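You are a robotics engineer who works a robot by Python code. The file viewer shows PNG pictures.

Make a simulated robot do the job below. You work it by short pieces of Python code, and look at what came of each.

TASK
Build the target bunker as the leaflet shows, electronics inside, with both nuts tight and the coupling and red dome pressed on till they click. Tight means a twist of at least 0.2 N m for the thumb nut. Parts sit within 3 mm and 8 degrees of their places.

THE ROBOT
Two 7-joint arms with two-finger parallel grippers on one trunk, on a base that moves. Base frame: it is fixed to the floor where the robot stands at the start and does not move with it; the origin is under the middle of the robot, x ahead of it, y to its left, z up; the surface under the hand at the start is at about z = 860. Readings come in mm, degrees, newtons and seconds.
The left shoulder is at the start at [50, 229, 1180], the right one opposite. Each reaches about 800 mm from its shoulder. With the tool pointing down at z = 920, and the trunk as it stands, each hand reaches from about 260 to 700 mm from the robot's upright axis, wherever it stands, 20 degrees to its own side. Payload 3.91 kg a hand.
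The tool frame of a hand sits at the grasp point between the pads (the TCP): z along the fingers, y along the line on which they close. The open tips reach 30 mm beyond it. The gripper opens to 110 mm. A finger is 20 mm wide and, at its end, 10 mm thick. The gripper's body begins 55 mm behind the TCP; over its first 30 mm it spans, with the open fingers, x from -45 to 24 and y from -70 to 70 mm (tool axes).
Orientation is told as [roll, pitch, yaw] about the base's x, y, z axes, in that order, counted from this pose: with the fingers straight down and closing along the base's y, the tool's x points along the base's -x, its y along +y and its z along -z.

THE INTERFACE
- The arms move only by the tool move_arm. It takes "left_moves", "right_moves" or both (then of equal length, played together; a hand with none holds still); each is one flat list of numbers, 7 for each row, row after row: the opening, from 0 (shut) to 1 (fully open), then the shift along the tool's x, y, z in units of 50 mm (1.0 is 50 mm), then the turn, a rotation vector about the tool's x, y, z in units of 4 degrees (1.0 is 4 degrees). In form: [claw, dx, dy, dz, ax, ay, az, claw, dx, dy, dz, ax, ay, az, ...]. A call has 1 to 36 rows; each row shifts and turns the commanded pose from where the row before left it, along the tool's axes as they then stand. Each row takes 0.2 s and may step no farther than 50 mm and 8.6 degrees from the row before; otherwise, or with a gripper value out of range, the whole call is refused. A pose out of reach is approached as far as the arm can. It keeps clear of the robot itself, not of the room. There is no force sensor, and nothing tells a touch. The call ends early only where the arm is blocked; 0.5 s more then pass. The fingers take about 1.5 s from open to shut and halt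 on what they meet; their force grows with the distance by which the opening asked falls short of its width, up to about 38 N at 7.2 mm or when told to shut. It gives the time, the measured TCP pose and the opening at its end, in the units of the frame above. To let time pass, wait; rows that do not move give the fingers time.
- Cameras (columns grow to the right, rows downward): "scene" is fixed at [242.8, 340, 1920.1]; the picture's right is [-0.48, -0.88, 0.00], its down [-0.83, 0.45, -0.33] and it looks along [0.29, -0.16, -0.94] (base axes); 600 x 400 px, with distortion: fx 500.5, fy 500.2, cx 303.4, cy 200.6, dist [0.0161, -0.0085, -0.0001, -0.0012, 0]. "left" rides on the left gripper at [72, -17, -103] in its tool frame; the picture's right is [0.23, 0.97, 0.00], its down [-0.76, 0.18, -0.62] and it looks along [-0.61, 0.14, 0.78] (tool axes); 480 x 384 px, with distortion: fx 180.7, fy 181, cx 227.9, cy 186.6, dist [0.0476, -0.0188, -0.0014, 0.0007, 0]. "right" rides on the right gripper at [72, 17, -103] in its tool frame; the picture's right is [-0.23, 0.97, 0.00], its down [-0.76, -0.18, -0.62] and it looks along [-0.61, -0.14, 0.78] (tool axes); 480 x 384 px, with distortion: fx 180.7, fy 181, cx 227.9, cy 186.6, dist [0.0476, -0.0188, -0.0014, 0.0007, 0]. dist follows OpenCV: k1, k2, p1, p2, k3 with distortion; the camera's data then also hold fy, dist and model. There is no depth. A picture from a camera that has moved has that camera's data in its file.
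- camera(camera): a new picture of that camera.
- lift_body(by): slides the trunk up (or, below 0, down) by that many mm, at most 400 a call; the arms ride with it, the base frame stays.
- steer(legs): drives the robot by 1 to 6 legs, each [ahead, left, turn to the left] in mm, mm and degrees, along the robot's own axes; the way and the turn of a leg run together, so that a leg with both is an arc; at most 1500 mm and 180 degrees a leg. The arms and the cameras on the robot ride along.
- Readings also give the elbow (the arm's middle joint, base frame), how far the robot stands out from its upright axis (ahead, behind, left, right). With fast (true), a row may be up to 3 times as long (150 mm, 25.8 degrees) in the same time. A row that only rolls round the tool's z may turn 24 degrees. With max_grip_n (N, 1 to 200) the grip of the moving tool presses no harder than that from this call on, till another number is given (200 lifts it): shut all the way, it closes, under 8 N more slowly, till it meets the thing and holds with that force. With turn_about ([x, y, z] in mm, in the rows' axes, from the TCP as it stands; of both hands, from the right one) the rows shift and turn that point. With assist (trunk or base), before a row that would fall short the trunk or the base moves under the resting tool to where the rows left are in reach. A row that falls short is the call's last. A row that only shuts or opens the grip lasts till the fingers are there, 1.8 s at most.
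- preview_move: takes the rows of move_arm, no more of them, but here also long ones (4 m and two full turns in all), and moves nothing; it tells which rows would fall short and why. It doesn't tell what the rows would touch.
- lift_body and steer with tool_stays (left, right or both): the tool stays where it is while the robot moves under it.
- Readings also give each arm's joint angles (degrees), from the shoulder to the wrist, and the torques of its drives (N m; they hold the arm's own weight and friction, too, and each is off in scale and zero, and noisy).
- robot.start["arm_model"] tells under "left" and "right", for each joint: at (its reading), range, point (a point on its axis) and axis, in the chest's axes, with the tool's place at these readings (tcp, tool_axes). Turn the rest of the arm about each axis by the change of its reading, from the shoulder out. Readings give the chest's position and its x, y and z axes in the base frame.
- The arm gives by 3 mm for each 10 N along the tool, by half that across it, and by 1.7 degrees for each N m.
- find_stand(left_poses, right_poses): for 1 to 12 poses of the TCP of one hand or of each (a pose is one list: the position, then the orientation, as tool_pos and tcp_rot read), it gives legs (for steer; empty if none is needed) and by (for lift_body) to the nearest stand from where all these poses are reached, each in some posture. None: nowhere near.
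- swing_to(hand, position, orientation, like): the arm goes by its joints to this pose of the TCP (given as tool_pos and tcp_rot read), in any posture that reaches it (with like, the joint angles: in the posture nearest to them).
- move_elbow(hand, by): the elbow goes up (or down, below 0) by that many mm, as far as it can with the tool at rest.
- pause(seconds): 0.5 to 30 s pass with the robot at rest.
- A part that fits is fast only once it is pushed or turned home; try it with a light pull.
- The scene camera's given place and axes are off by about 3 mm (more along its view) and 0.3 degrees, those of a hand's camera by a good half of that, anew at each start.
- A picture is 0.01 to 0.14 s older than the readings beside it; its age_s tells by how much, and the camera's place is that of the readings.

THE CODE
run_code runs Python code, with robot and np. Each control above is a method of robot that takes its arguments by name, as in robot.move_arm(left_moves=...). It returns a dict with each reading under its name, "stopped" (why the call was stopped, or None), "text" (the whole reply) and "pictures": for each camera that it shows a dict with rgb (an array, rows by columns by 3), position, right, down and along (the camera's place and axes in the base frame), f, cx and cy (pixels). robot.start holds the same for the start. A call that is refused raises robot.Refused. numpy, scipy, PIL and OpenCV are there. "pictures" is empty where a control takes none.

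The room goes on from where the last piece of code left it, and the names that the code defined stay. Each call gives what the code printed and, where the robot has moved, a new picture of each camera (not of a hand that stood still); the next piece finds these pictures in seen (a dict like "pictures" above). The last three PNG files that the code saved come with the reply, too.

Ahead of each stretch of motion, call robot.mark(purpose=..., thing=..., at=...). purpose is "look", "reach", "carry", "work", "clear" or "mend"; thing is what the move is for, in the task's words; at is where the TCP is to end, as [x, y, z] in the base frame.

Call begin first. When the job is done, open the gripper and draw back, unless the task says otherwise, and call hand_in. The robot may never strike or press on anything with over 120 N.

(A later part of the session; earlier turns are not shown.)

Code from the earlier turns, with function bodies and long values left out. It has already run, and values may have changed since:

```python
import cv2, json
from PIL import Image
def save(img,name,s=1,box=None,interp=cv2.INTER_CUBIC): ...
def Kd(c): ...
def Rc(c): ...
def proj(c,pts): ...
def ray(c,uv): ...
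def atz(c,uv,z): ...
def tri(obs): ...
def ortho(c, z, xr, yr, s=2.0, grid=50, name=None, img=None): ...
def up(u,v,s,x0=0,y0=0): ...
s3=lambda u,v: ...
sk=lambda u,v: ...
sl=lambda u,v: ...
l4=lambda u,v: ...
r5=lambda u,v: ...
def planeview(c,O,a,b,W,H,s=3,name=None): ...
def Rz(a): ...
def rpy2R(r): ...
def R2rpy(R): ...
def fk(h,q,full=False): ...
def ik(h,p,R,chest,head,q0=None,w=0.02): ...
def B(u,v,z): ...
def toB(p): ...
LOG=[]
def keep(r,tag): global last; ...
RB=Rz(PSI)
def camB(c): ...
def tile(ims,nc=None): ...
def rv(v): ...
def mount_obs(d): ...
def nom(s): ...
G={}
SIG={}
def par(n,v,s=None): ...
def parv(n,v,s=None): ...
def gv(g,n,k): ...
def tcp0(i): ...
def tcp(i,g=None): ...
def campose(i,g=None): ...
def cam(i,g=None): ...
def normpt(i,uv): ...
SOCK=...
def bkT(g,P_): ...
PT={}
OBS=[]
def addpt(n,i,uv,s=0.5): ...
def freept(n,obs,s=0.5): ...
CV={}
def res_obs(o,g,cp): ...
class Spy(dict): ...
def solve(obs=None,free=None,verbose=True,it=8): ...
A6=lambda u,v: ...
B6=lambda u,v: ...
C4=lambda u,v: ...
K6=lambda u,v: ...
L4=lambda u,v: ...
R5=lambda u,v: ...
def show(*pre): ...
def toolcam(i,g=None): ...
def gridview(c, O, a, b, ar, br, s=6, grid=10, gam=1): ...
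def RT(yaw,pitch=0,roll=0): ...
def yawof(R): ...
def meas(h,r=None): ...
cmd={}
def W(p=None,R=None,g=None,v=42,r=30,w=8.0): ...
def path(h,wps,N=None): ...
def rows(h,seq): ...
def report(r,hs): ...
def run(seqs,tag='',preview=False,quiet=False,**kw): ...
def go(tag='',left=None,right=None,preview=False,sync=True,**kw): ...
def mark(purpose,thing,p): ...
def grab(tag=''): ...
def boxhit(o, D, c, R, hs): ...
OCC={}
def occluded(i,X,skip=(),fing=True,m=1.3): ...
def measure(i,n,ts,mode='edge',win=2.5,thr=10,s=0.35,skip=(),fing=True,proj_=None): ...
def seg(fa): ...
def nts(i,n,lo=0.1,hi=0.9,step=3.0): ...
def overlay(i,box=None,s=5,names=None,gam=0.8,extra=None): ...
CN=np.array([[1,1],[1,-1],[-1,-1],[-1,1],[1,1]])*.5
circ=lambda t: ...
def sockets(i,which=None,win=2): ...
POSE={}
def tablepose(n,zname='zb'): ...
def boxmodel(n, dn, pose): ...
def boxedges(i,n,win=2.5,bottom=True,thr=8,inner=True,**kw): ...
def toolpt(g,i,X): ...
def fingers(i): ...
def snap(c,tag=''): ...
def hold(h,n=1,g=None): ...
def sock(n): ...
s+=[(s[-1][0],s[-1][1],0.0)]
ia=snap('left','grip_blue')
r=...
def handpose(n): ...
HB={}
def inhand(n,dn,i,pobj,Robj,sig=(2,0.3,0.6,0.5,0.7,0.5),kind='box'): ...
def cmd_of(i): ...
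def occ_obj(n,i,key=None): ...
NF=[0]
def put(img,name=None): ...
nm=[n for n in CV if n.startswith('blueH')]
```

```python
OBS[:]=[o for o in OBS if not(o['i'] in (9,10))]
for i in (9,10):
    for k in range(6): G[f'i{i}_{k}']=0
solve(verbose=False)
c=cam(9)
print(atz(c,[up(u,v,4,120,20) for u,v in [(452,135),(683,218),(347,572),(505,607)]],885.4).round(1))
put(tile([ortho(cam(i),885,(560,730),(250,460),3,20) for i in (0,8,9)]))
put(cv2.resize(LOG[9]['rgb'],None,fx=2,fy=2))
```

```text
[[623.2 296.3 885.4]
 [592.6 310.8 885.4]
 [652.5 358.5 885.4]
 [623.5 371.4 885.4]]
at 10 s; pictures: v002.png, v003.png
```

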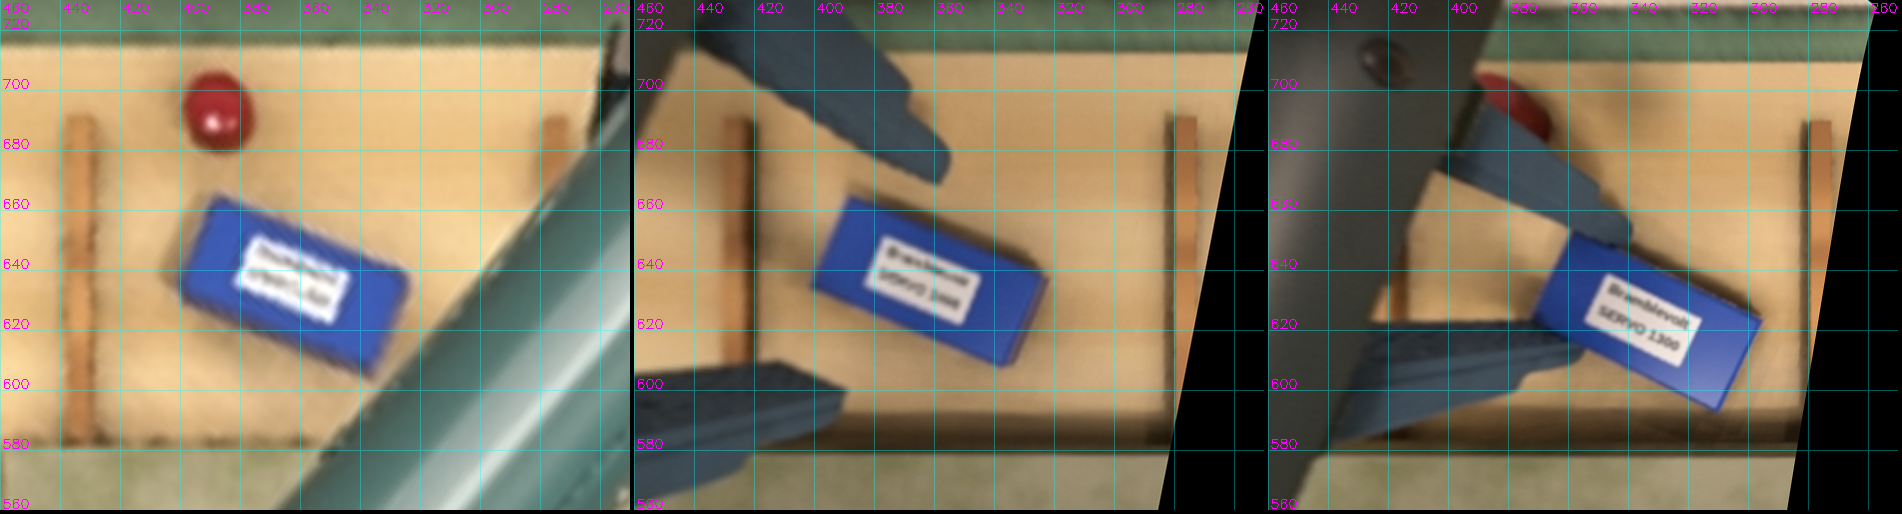

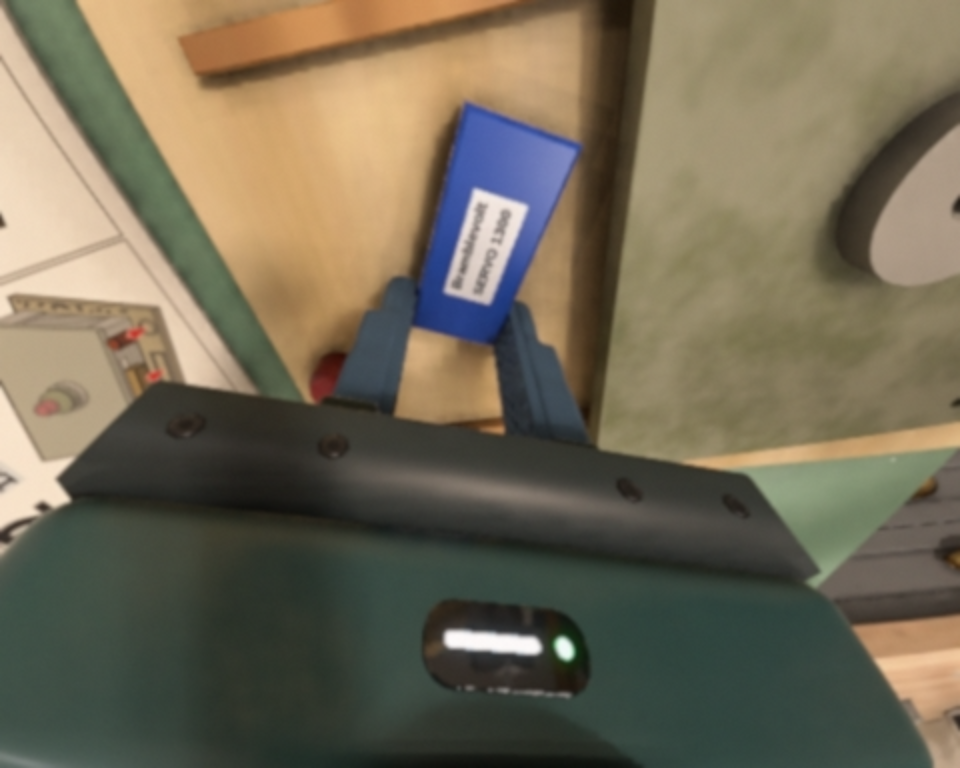

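```python
parv('pd',[10,5.5,0.3],[2,2,0.5])
for n in SOCK:
    for sg in (1,-1):
        for k in range(4):
            CV[f'pe_{n}{sg}_{k}']=seg(lambda g,i,n=n,sg=sg,k=k:bkT(g,np.c_[np.array([g[f's_{n}0'],g[f's_{n}1']+sg*g['padv']])+CN[k:k+2]*gv(g,'pd',2),[g['pd2']]*2]))
        PT[f'pad_{n}{sg}']=(lambda g,n=n,sg=sg: bkT(g,[g[f's_{n}0'],g[f's_{n}1']+sg*g['padv'],g['pd2']]))
def padfit(i,which=None,win=2.5):
    for n in which or SOCK:
        for sg in (1,-1):
            for k in range(4):
                nm=f'pe_{n}{sg}_{k}';measure(i,nm,nts(i,nm,.25,.75,1.5),'edge',win,12,s=0.3)
G['h_blue0']=31;G['h_blue5']=0;G['h_blue1']=0;G['h_blue2']=35;G['h_blue3']=G['h_blue4']=0
for k,(m,s_) in enumerate([(31,5),(0,2),(35.3,1.2),(0,2),(0,2),(0,4)]): SIG[f'h_blue{k}']=(m,s_)
def corners(i,n,uvs,s=0.6):
    # top corners: each click goes to the nearest model corner
    pr=np.array([proj(cam(i),CV[f'{n}_t{k}'](G,np.array([0.]),i))[0] for k in range(4)])
    for uv in uvs:
        k=int(np.argmin(np.linalg.norm(pr-uv,axis=1)));nm=f'{n}_c{k}_{i}'
        PT[nm]=lambda g,k=k:CV[f'{n}_t{k}'](g,np.array([0.]),i)[0];addpt(nm,i,uv,s)
corners(10,'blueH',[up(u,v,4,120,20) for u,v in [(452,135),(683,218),(347,572),(505,607)]])
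solve(verbose=False,free=['h_blue'])
for rep in range(2):
    for i in (9,10): occ_obj('blueH',i);boxedges(i,'blueH',2.5)
    padfit(10,['yellow','red','black','green'],3.5 if rep==0 else 2)
    solve(verbose=False)
show('m_left','bk','zb','h_blue','d_blue','i10_','pd','padv','rimh')
for i in (8,9,10): print(tcp(i)[0].round(2),R2rpy(tcp(i)[1]).round(2),(tcp(i)[0]-LOG[i]['cmd'][0]).round(2))
print(POSE['blueH'][0](G,10),sock('blue'))
put(overlay(10,(170,0,450,215),6,[n for n in CV if n.startswith('rim_')]))
```

```text
m_left [-2.82, 0.43, 2.7, -0.01, -0.06, -0.12] +- [0.18, 0.15, 0.37, 0.07, 0.06, 0.03]
bk [549.98, 65.93, 883.09, -0.3] +- [0.39, 0.32, 0.78, 0.16]
zb [869.03] +- [0.88]
h_blue [29.76, 1.51, 34.88, 1.95, 0.38, 3.54] +- [0.27, 0.17, 0.74, 1.05, 1.26, 0.36]
d_blue [33.64, 69.57, 16.56] +- [0.26, 0.42, 0.86]
i10_ [0.35, 0.23, -0.2, 0.07, -0.03, -0.01] +- [0.38, 0.33, 0.44, 0.07, 0.08, 0.06]
pd [10.3, 6.22, 0.34] +- [0.09, 0.06, 0.45]
padv [7.01] +- [0.04]
rimh [1.54] +- [0.48]
[635.16 363.31 954.72] [ 0.13  0.2  65.87] [ 0.16 -0.69 -0.28]
[636.12 360.79 904.33] [-1.000e-02 -4.000e-02  6.761e+01] [ 0.02 -1.71 -0.17]
[592.2  113.32 929.94] [-0.1  -0.13 89.67] [-0.34 -1.52 -1.06]
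(array([590.581119  ,  83.64666984, 894.98961728]), array([[ 0.9970887 ,  0.06756122, -0.03534975],
       [-0.06740671,  0.99771017,  0.00554584],
       [ 0.03564349, -0.00314689,  0.99935961]])) [592.73547496 114.70358166 883.09410482]
at 10 s; pictures: v004.png
```

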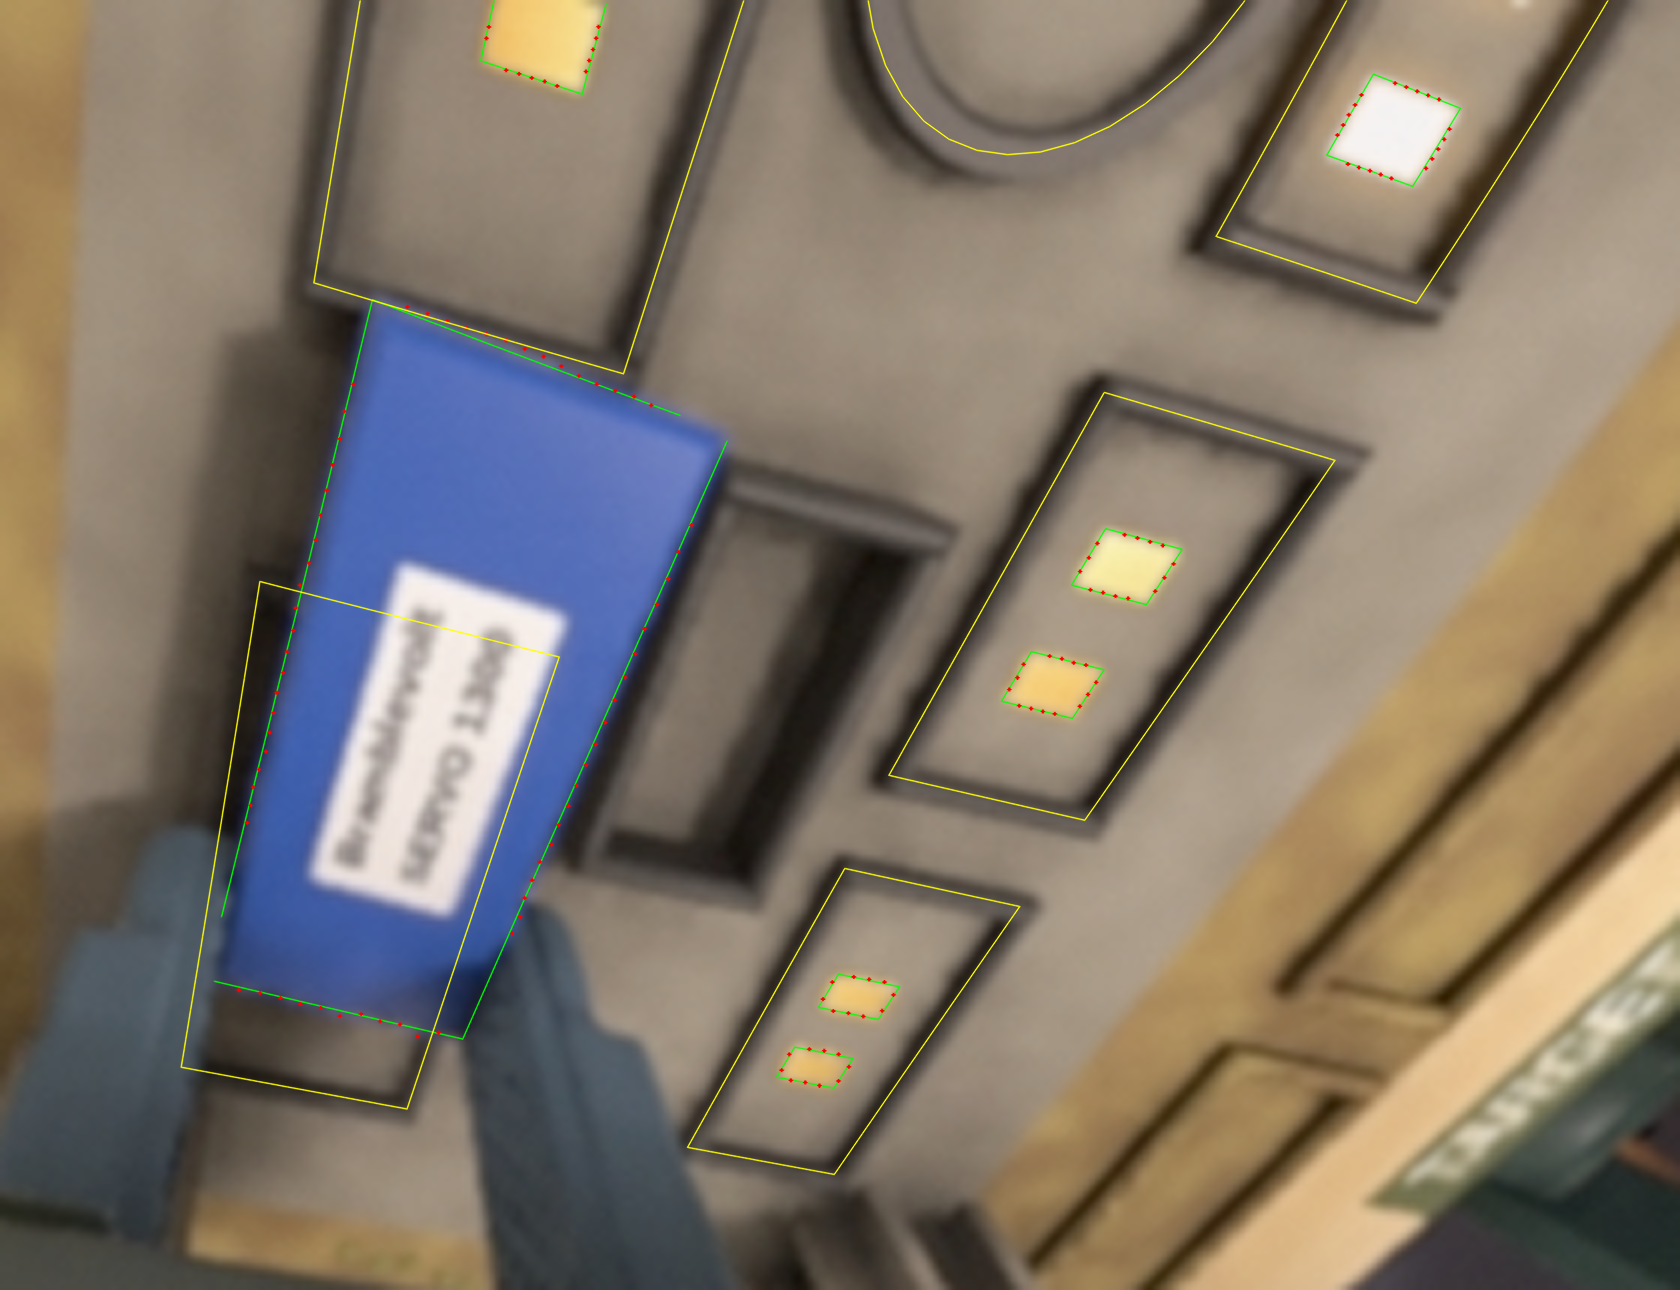

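```python
ims=[]
for (ur,vr),ii in ((((590,650),(140,200)),(6,2,5,4)),(((450,510),(140,200)),(6,2,4)),(((450,510),(-66,-6)),(6,2,4,1)),(((590,650),(-66,-6)),(6,2,4))):
    for i in ii: ims.append(ortho(cam(i),944,ur,vr,6,10))
put(tile(ims,5))
```

```text
at 10 s; pictures: v005.png
```

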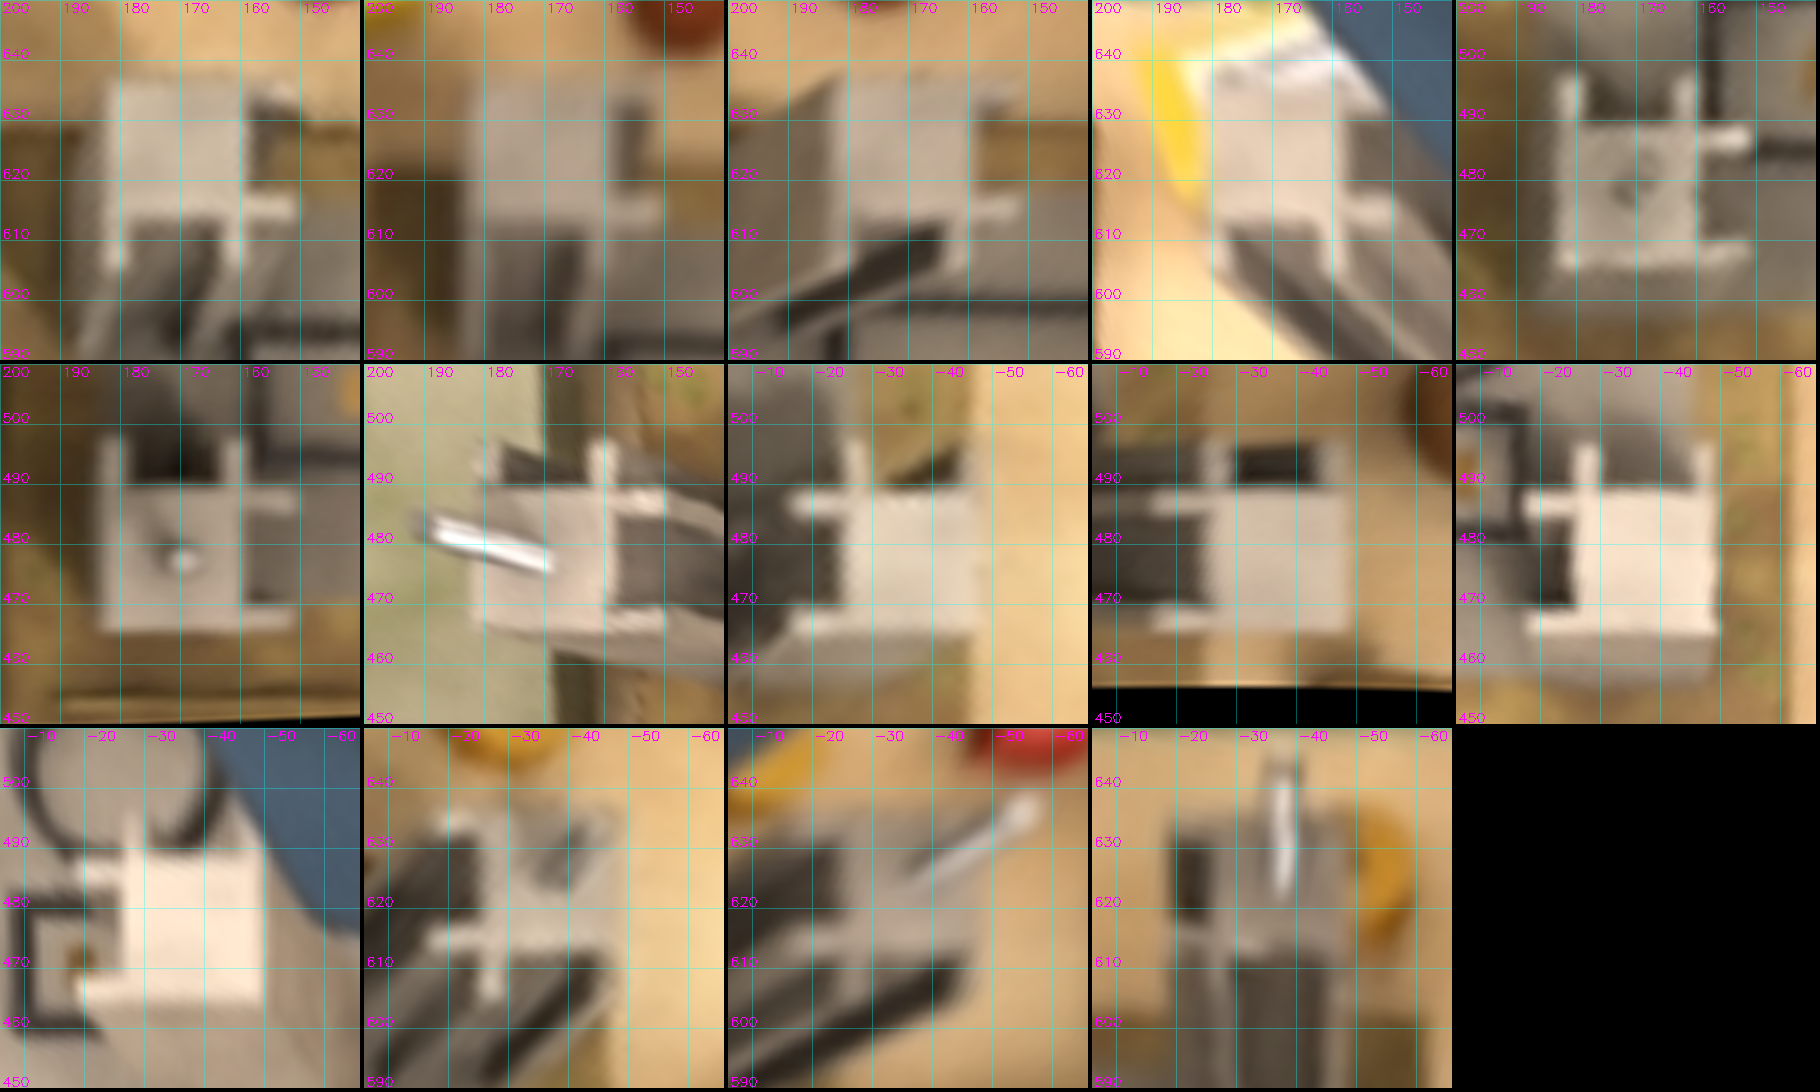

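```python
def aim(n,i,pt,yaw=None,tilt=False):
    # commanded pose that brings the held thing n (as fitted in picture i) to pt, yaw
    p,R=POSE[n][0](G,i);pt_,Rt=tcp(i);pc,Rcm=cmd_of(i)
    y=np.degrees(np.arctan2(R[1,0],R[0,0]))
    D=np.eye(3) if yaw is None else Rz(yaw-y)
    if tilt: D=Rz(y if yaw is None else yaw)@R.T
    return np.array(pt,float)-D@(p-pt_)-(pt_-pc),D@Rcm
t=sock('blue');p,R=aim('blueH',10,t+[0,-7,3.0],G['bk3']);print(p,yawof(R))
mark('mend','blue module',p)
s=path('left',[W(p+[0,0,6],R,v=15,r=4),W(p,v=5)]);s+=[s[-1]]
r=run({'left':s},'rest_blue')
ia=snap('left','rest_blue')
occ_obj('blueH',ia);boxedges(ia,'blueH',2.5);padfit(ia,['yellow','red','black','green'],3);solve(verbose=False)
print(POSE['blueH'][0](G,ia),tcp(ia)[0]-cmd['left'][0]);show('h_blue')
put(overlay(ia,(170,0,450,215),4,[n for n in CV if n.startswith('rim_blue')]))
```

```text
[592.8510793  138.94317786 922.10448754] 93.26788389120264
left at [591.7 137.1 922.8] [ 0.   0.2 93.3] err [-1.1 -1.8  0.7] [-0.2  -0.01  0.03] grip 33.8 
    q [87.3, 22.2, -98.3, 83.1, -91.2, 80.4, -25.6] tq [14.18, -0.1, 6.81, 0.49, -0.03, -0.02, 0.07]
t 11.2 stopped None chest z 1178.6
rows 5 pics []
(array([592.62082658, 107.31348576, 887.70044377]), array([[ 0.99914966,  0.00313588, -0.04111109],
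       [-0.00302087,  0.99999135,  0.00285935],
       [ 0.0411197 , -0.00273273,  0.99915049]])) [-0.70845902 -1.87424382  0.25695964]
h_blue [29.62, 1.27, 34.76, 2.36, 0.05, 3.56] +- [0.26, 0.16, 0.73, 1.0, 1.14, 0.32]
at 11 s; pictures: scene, left, v006.png
```

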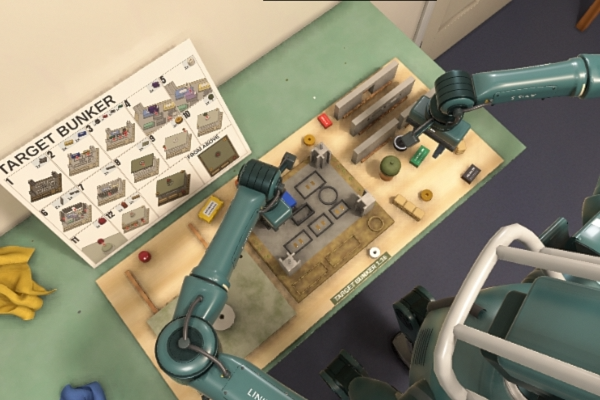

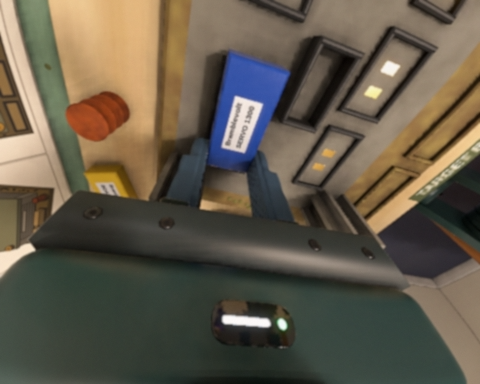

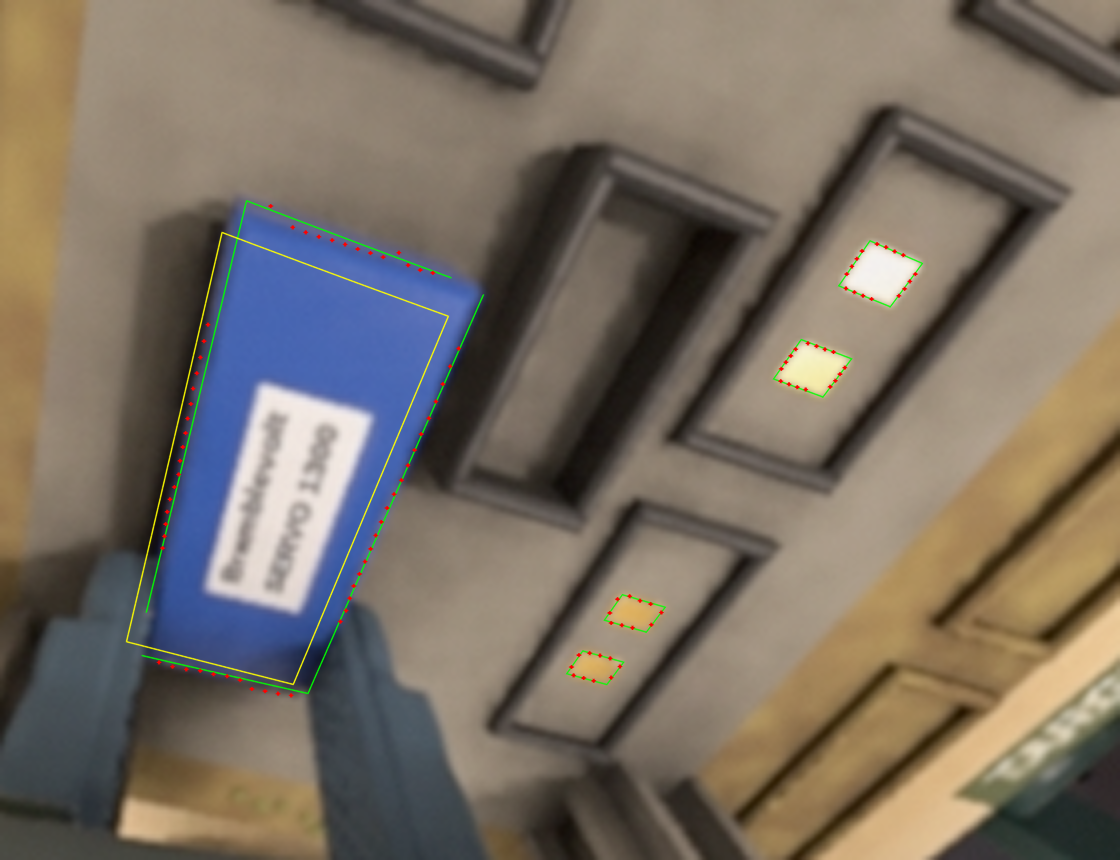

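```python
p0=np.array([592.7+0.6,107.5+1.7,921.8]);mark('mend','blue module',p0)
s=hold('left',1,45);cmd0=list(cmd['left']);cmd['left'][2]=45/110;s+=path('left',[W(p0,89.7,45,v=15)]);cmd['left']=cmd0
r=run({'left':s},'regrip_blue')
ia=snap('left','regrip_blue')
def freepose(n): return lambda g,i:(gv(g,n,6)[:3],rv([g[n+'3'],g[n+'4'],0])@Rz(g[n+'5']))
parv('f_blue',[592.7,107.5,885,-3,0,0],[3,3,1.5,2,2,3]);boxmodel('blueF','d_blue',freepose('f_blue'))
for rep in range(2):
    occ_obj('blueF',ia);boxedges(ia,'blueF',3.5);padfit(ia,['yellow','red','black','green'],3);solve(verbose=False,free=['f_blue',f'i{ia}_'])
show('f_blue');print(tcp(ia)[0]-cmd['left'][0])
put(overlay(ia,(170,0,450,215),4,[n for n in CV if n.startswith('rim_blue')]))
```

```text
left at [592.2 109.2 921.7] [ 0.1  0.  89.6] err [-1.1  0.  -0.1] [ 0.   0.1 -0.1] grip 44.6 
    q [87.0, 17.6, -97.9, 79.7, -91.1, 80.8, -27.9] tq [15.01, -1.56, 6.74, 0.52, 0.21, -0.27, 0.09]
t 12.7 stopped None chest z 1178.6
rows 5 pics []
f_blue [593.78, 105.72, 889.46, -5.38, -0.75, 1.06] +- [0.29, 0.29, 0.49, 0.38, 0.98, 0.3]
[-0.0873748  -0.35986427  0.33004438]
at 13 s; pictures: scene, left, v007.png
```

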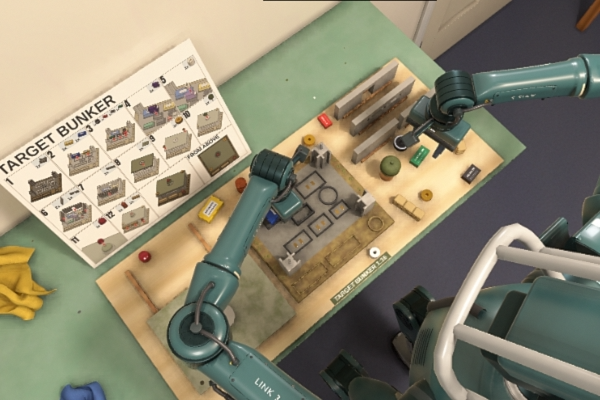

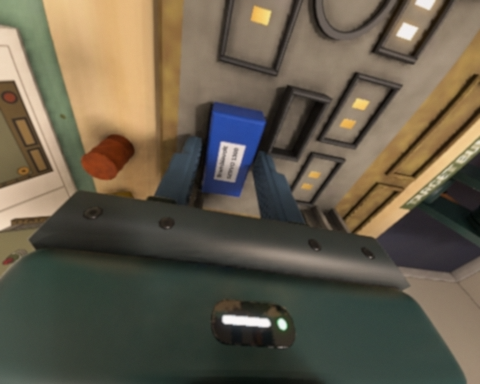

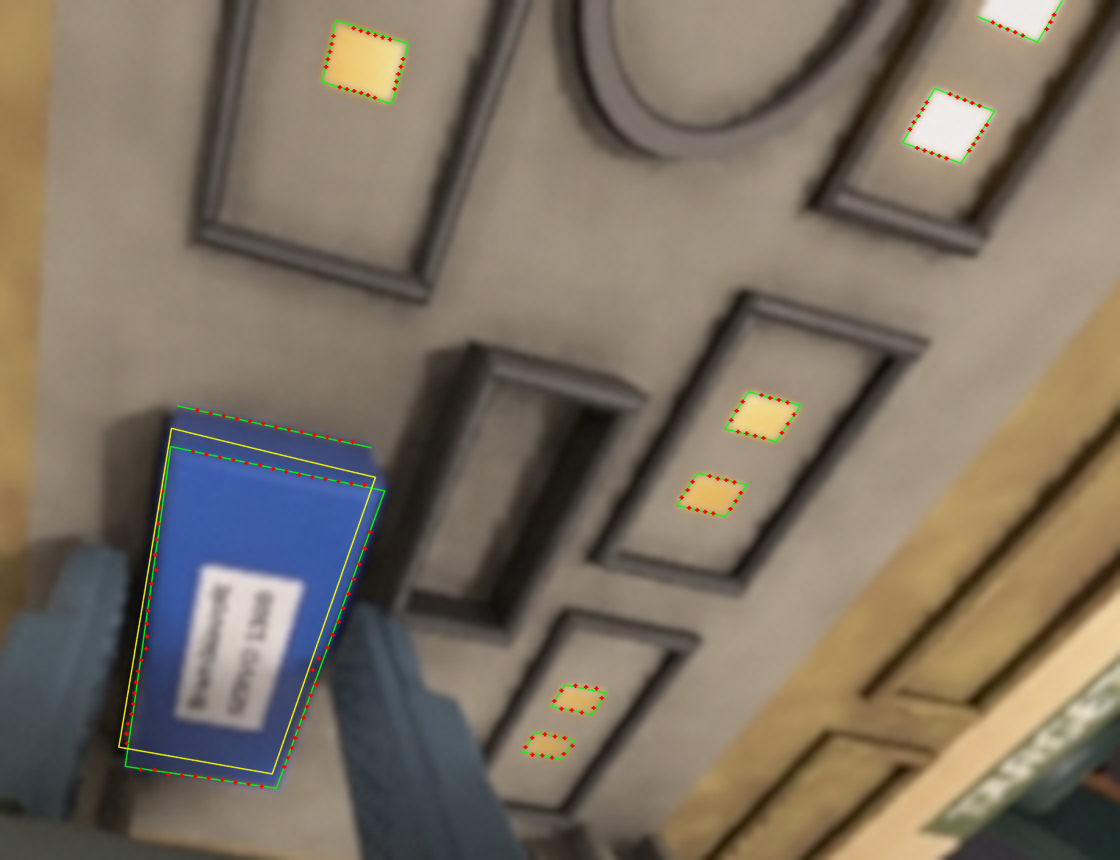

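```python
def rect3(c,su,sv,z): return bkT(G,np.c_[np.array(c)+CN*[su,sv],[z]*5])
s=gv(G,'s_black',4);ims=[]
for i,bx in ((11,(330,20,445,130)),(12,(310,65,425,155))):
    ims.append(overlay(i,bx,8,gam=0.55,extra=[rect3(s[:2],s[2]+2.5,s[3]+2.5,0),rect3(s[:2],s[2]+2.5,s[3]+2.5,4)]))
put(tile(ims))
put(tile([cv2.resize((255*(LOG[i]['rgb'][b[1]:b[3],b[0]:b[2]]/255.)**.55).astype(np.uint8),None,fx=8,fy=8,interpolation=cv2.INTER_LANCZOS4) for i,b in ((11,(275,20,445,140)),)]))
```

```text
at 13 s; pictures: v008.png, v009.png
```

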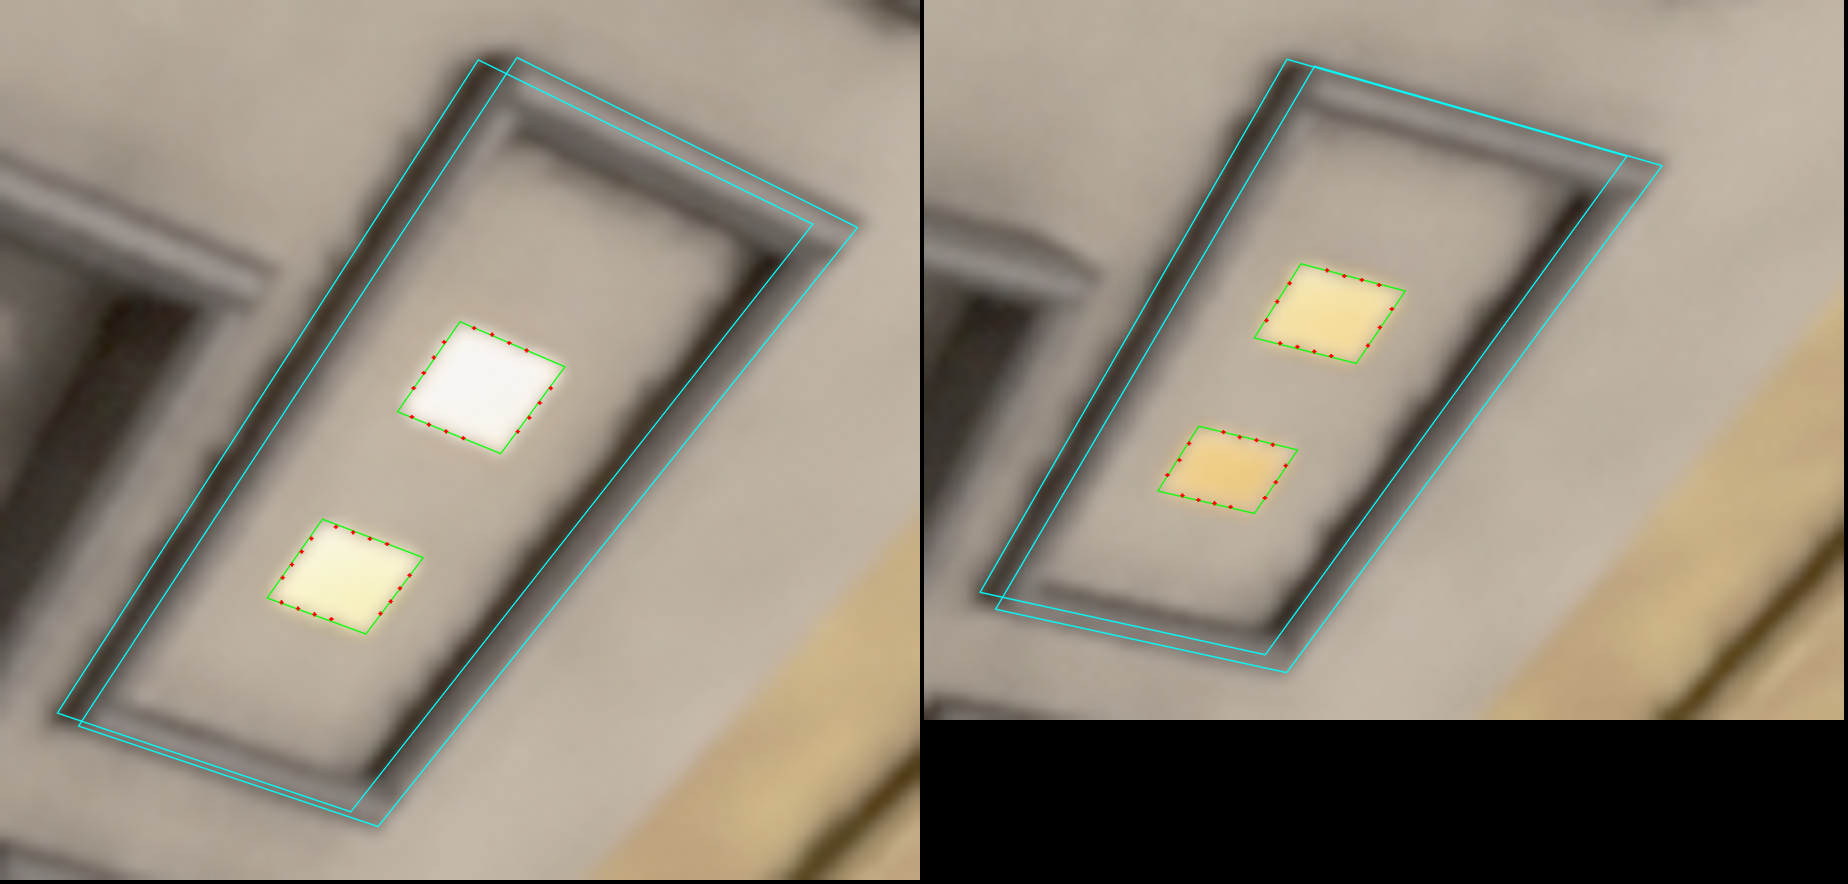

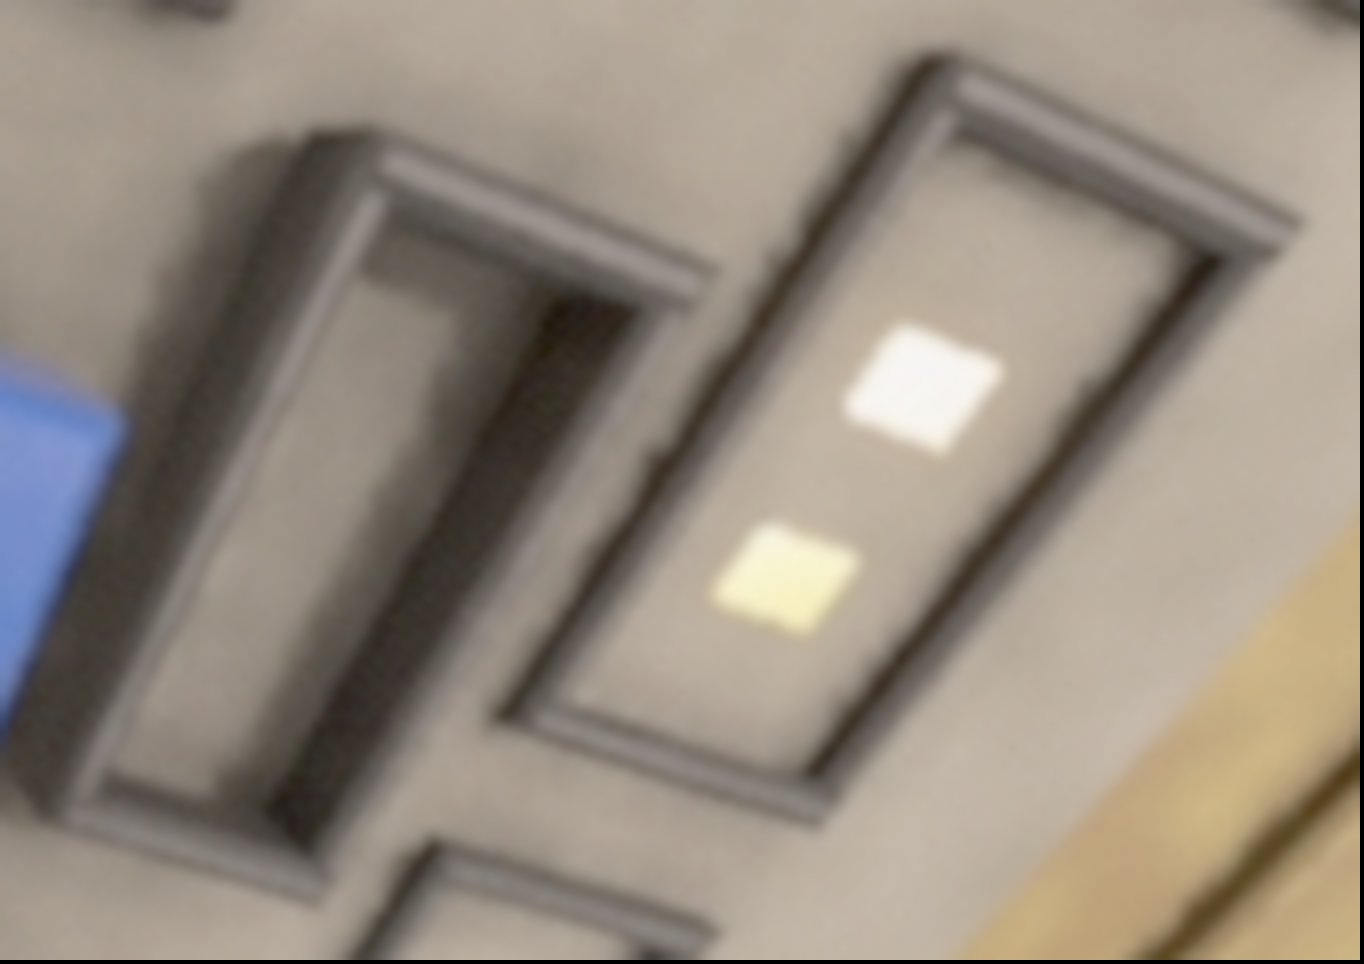

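```python
SIG['f_blue2']=(886.3,0.4);SIG['f_blue3']=(-5,1);SIG['f_blue4']=(0,0.5)
OBS[:]=[o for o in OBS if not(o['i']==11 and o['n'].startswith('blueH'))]
solve(verbose=False);show('f_blue','d_blue','zb','bk')
mark('mend','blue module',cmd['left'][0])
r=run({'left':hold('left',1,0)},'regrip_blue')
ia=snap('left','regrip_blue')
parv('f_blue2_',gv(G,'f_blue',6),[3,3,0.4,1,0.7,3]);boxmodel('blueF2','d_blue',freepose('f_blue2_'))
for rep in range(2):
    occ_obj('blueF2',ia);boxedges(ia,'blueF2',3.5);padfit(ia,['yellow','red','black','green'],3);solve(verbose=False,free=['f_blue2_',f'i{ia}_'])
show('f_blue2_');print(tcp(ia)[0]-cmd['left'][0],sock('blue'))
put(overlay(ia,(170,0,450,215),4,[n for n in CV if n.startswith('rim_blue')]))
```

```text
f_blue [593.41, 106.37, 886.73, -4.85, -0.11, 1.07] +- [0.34, 0.4, 0.37, 0.4, 0.46, 0.3]
d_blue [33.8, 69.58, 17.62] +- [0.19, 0.35, 0.47]
zb [867.7] +- [0.75]
bk [549.81, 66.03, 882.69, -0.3] +- [0.32, 0.29, 0.66, 0.14]
left at [592.  109.3 922.8] [ 0.  -0.3 89.5] err [-1.3  0.1  1. ] [ 0.3 -0.  -0.2] grip 33.5 
    q [87.1, 17.5, -98.1, 80.0, -91.3, 80.9, -27.6] tq [15.42, -2.52, 7.53, 0.84, 0.33, -0.58, 0.08]
t 13.9 stopped None chest z 1178.6
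rows 1 pics []
f_blue2_ [592.29, 107.07, 887.11, -4.93, -0.29, -0.58] +- [0.23, 0.22, 0.31, 0.31, 0.59, 0.3]
[-1.18285596 -0.52608735 -0.11546467] [592.56682729 114.80617719 882.68571033]
at 14 s; pictures: scene, left, v010.png
```

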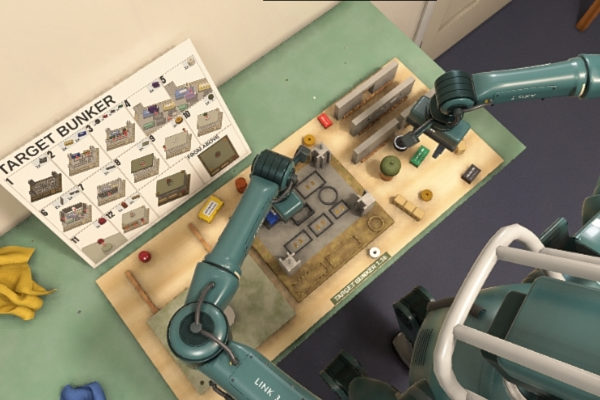

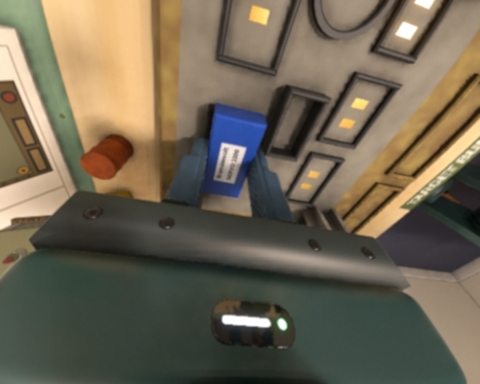

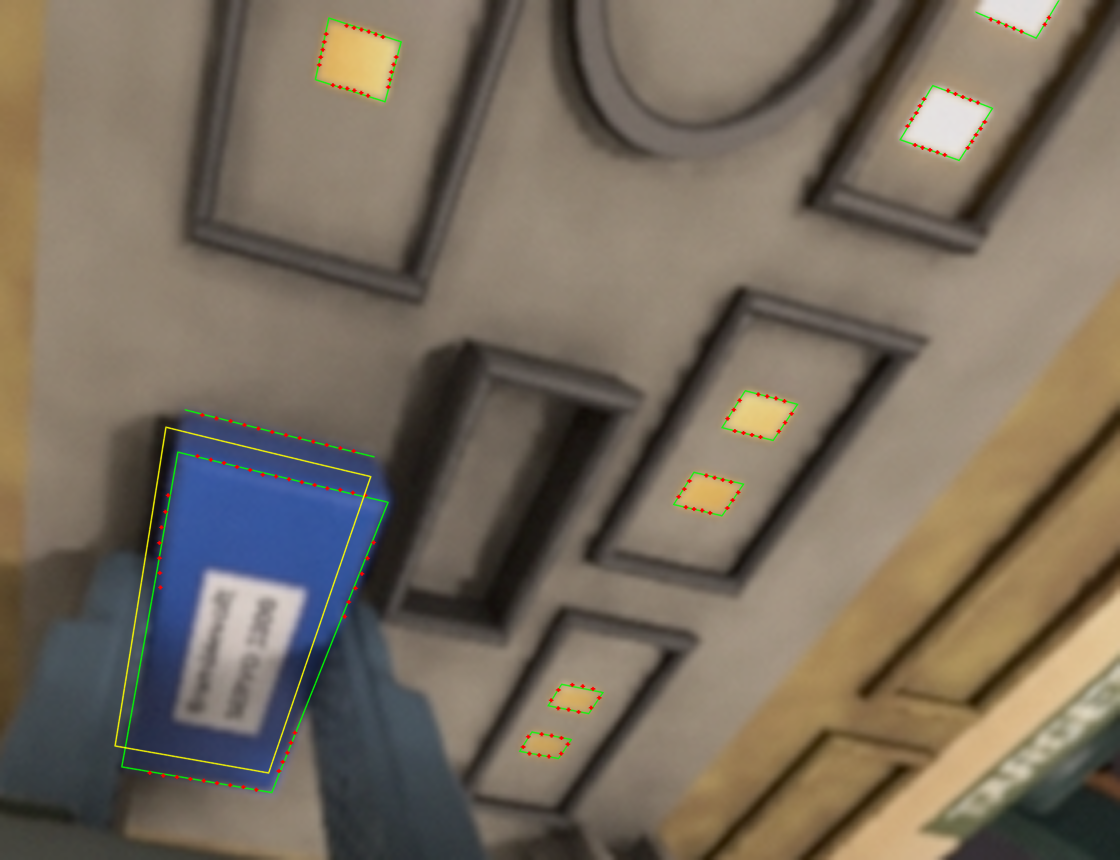

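```python
p,R=POSE['blueF2'][0](G,ia);t=sock('blue')
pc,Rc_=aim('blueF2',ia,[t[0]-0.5,t[1],p[2]-2.6],G['bk3'],tilt=True)
pc[0]=cmd['left'][0][0]-0.3
print(pc,R2rpy(Rc_))
Rc_=RT(89.7,0,0);Rc_=rv([4.3,0,0])@Rc_
mark('mend','blue module',pc)
s=path('left',[W(cmd['left'][0]+[-0.3,6,0.3],v=4,r=2),W(pc,Rc_,v=3,w=2.5)]);s+=[s[-1]];s+=[(s[-1][0],s[-1][1],44/110)]
r=run({'left':s},'seat_blue')
ia=snap('left','seat_blue')
def seated(n,dn,t,yaw,i,sig=(3,3,2,2,2,3),which=None,win=3):
    k=f'z_{n}_{i}_';parv(k,[*t,0,0,yaw],sig);boxmodel(f'{n}S{i}',dn,freepose(k))
    for rep in range(2):
        occ_obj(f'{n}S{i}',i);boxedges(i,f'{n}S{i}',win,bottom=False);padfit(i,which,3);solve(verbose=False,free=[k,f'i{i}_'])
    print(n,'off its place by',(gv(G,k,6)-[*t,0,0,yaw]).round(2))
seated('blue','d_blue',t,G['bk3'],ia,which=['yellow','red','black','green'])
put(overlay(ia,(170,0,450,215),4,[n for n in CV if n.startswith('rim_blue')]))
```

```text
[593.         113.95806319 919.21028849] [ 0.31257904 -4.92936252 89.96412314]
left at [592.4 112.2 919.2] [ 0.  -4.4 89.7] err [-0.6 -1.7 -0. ] [ 0.1  -0.02 -0.  ] grip 44.6 
    q [87.7, 15.5, -99.6, 78.4, -92.1, 83.4, -27.0] tq [15.5, -0.2, 6.28, 0.52, -0.1, -0.03, 0.06]
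t 16.0 stopped None chest z 1178.6
rows 7 pics []
blue off its place by [ 0.34 -2.76  3.72 -4.11 -0.4  -0.35]
at 16 s; pictures: scene, left, v011.png
```

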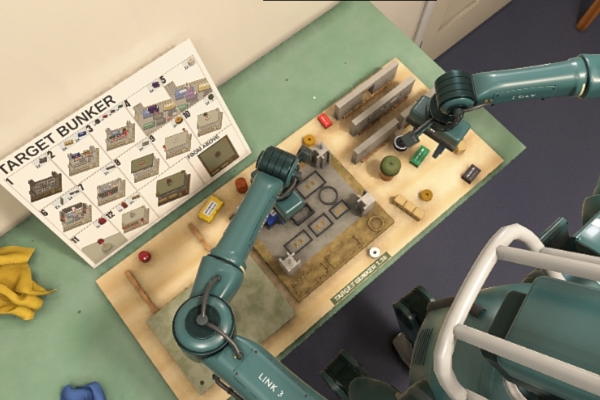

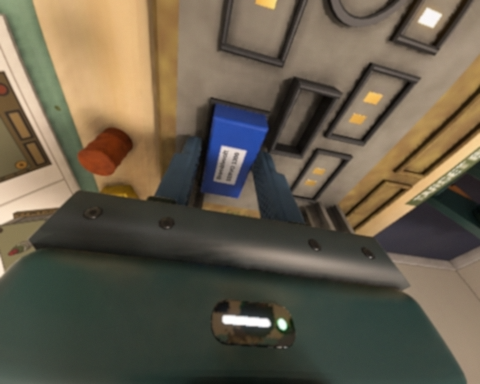

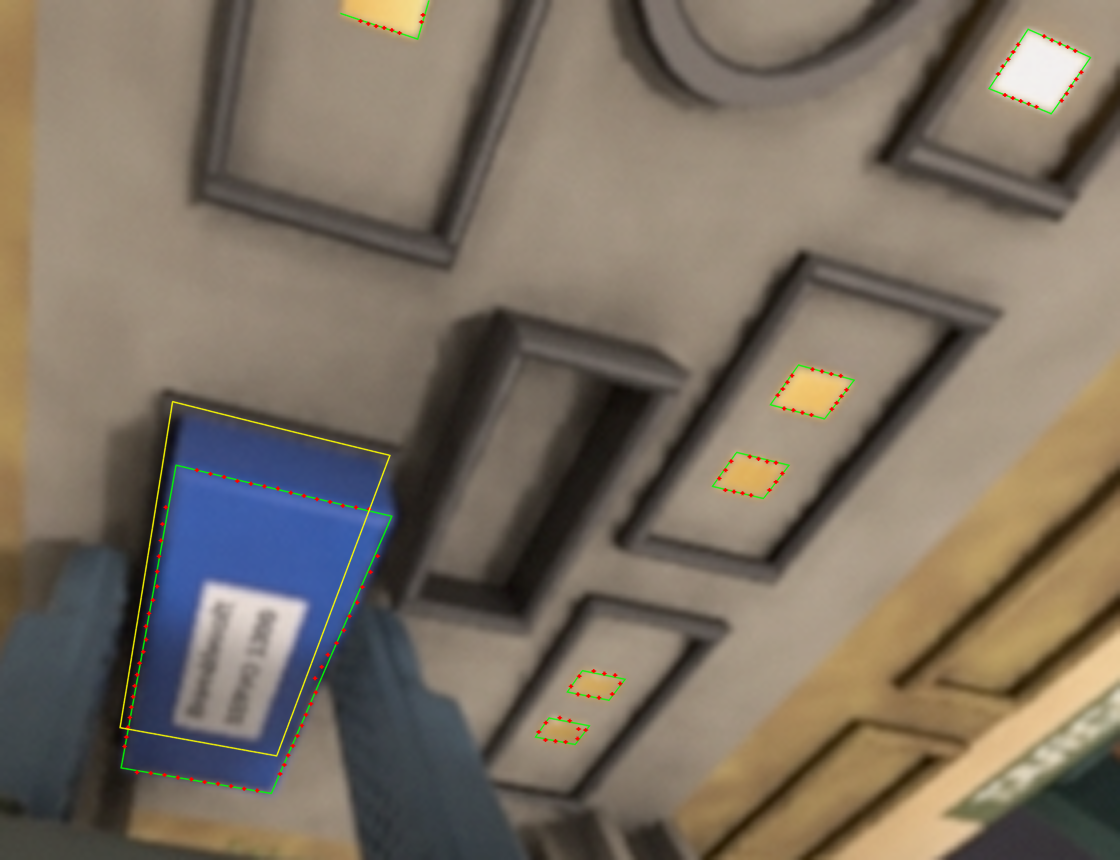

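```python
mark('mend','blue module',cmd['left'][0]+[0,3.2,0])
s=hold('left',1,0);cmd0=list(cmd['left']);cmd['left'][2]=0;s+=path('left',[W(cmd['left'][0]+[0,3.4,0.2],v=2)]);cmd['left']=cmd0
r=run({'left':s},'seat_blue')
ia=snap('left','seat_blue')
seated('blue','d_blue',t,G['bk3'],ia,which=['yellow','red','black','green'],sig=(3,3,3,4,2,3));print(tcp(ia)[0]-cmd['left'][0])
put(overlay(ia,(170,70,330,215),5,[n for n in CV if n.startswith('rim_blue')]))
```

```text
left at [593.3 116.  918.4] [ 0.  -4.2 89.6] err [ 0.3 -1.3 -1. ] [-0.1  -0.02 -0.1 ] grip 42.0 
    q [87.7, 16.2, -99.7, 79.0, -92.2, 83.3, -27.1] tq [14.98, 0.0, 5.96, 0.02, 0.15, 0.4, 0.0]
t 17.3 stopped None chest z 1178.6
rows 5 pics []
blue off its place by [-0.34 -0.8   0.96 -2.59 -1.46 -0.92]
[-0.08321729 -1.44358588 -0.89829347]
at 17 s; pictures: scene, left, v012.png
```

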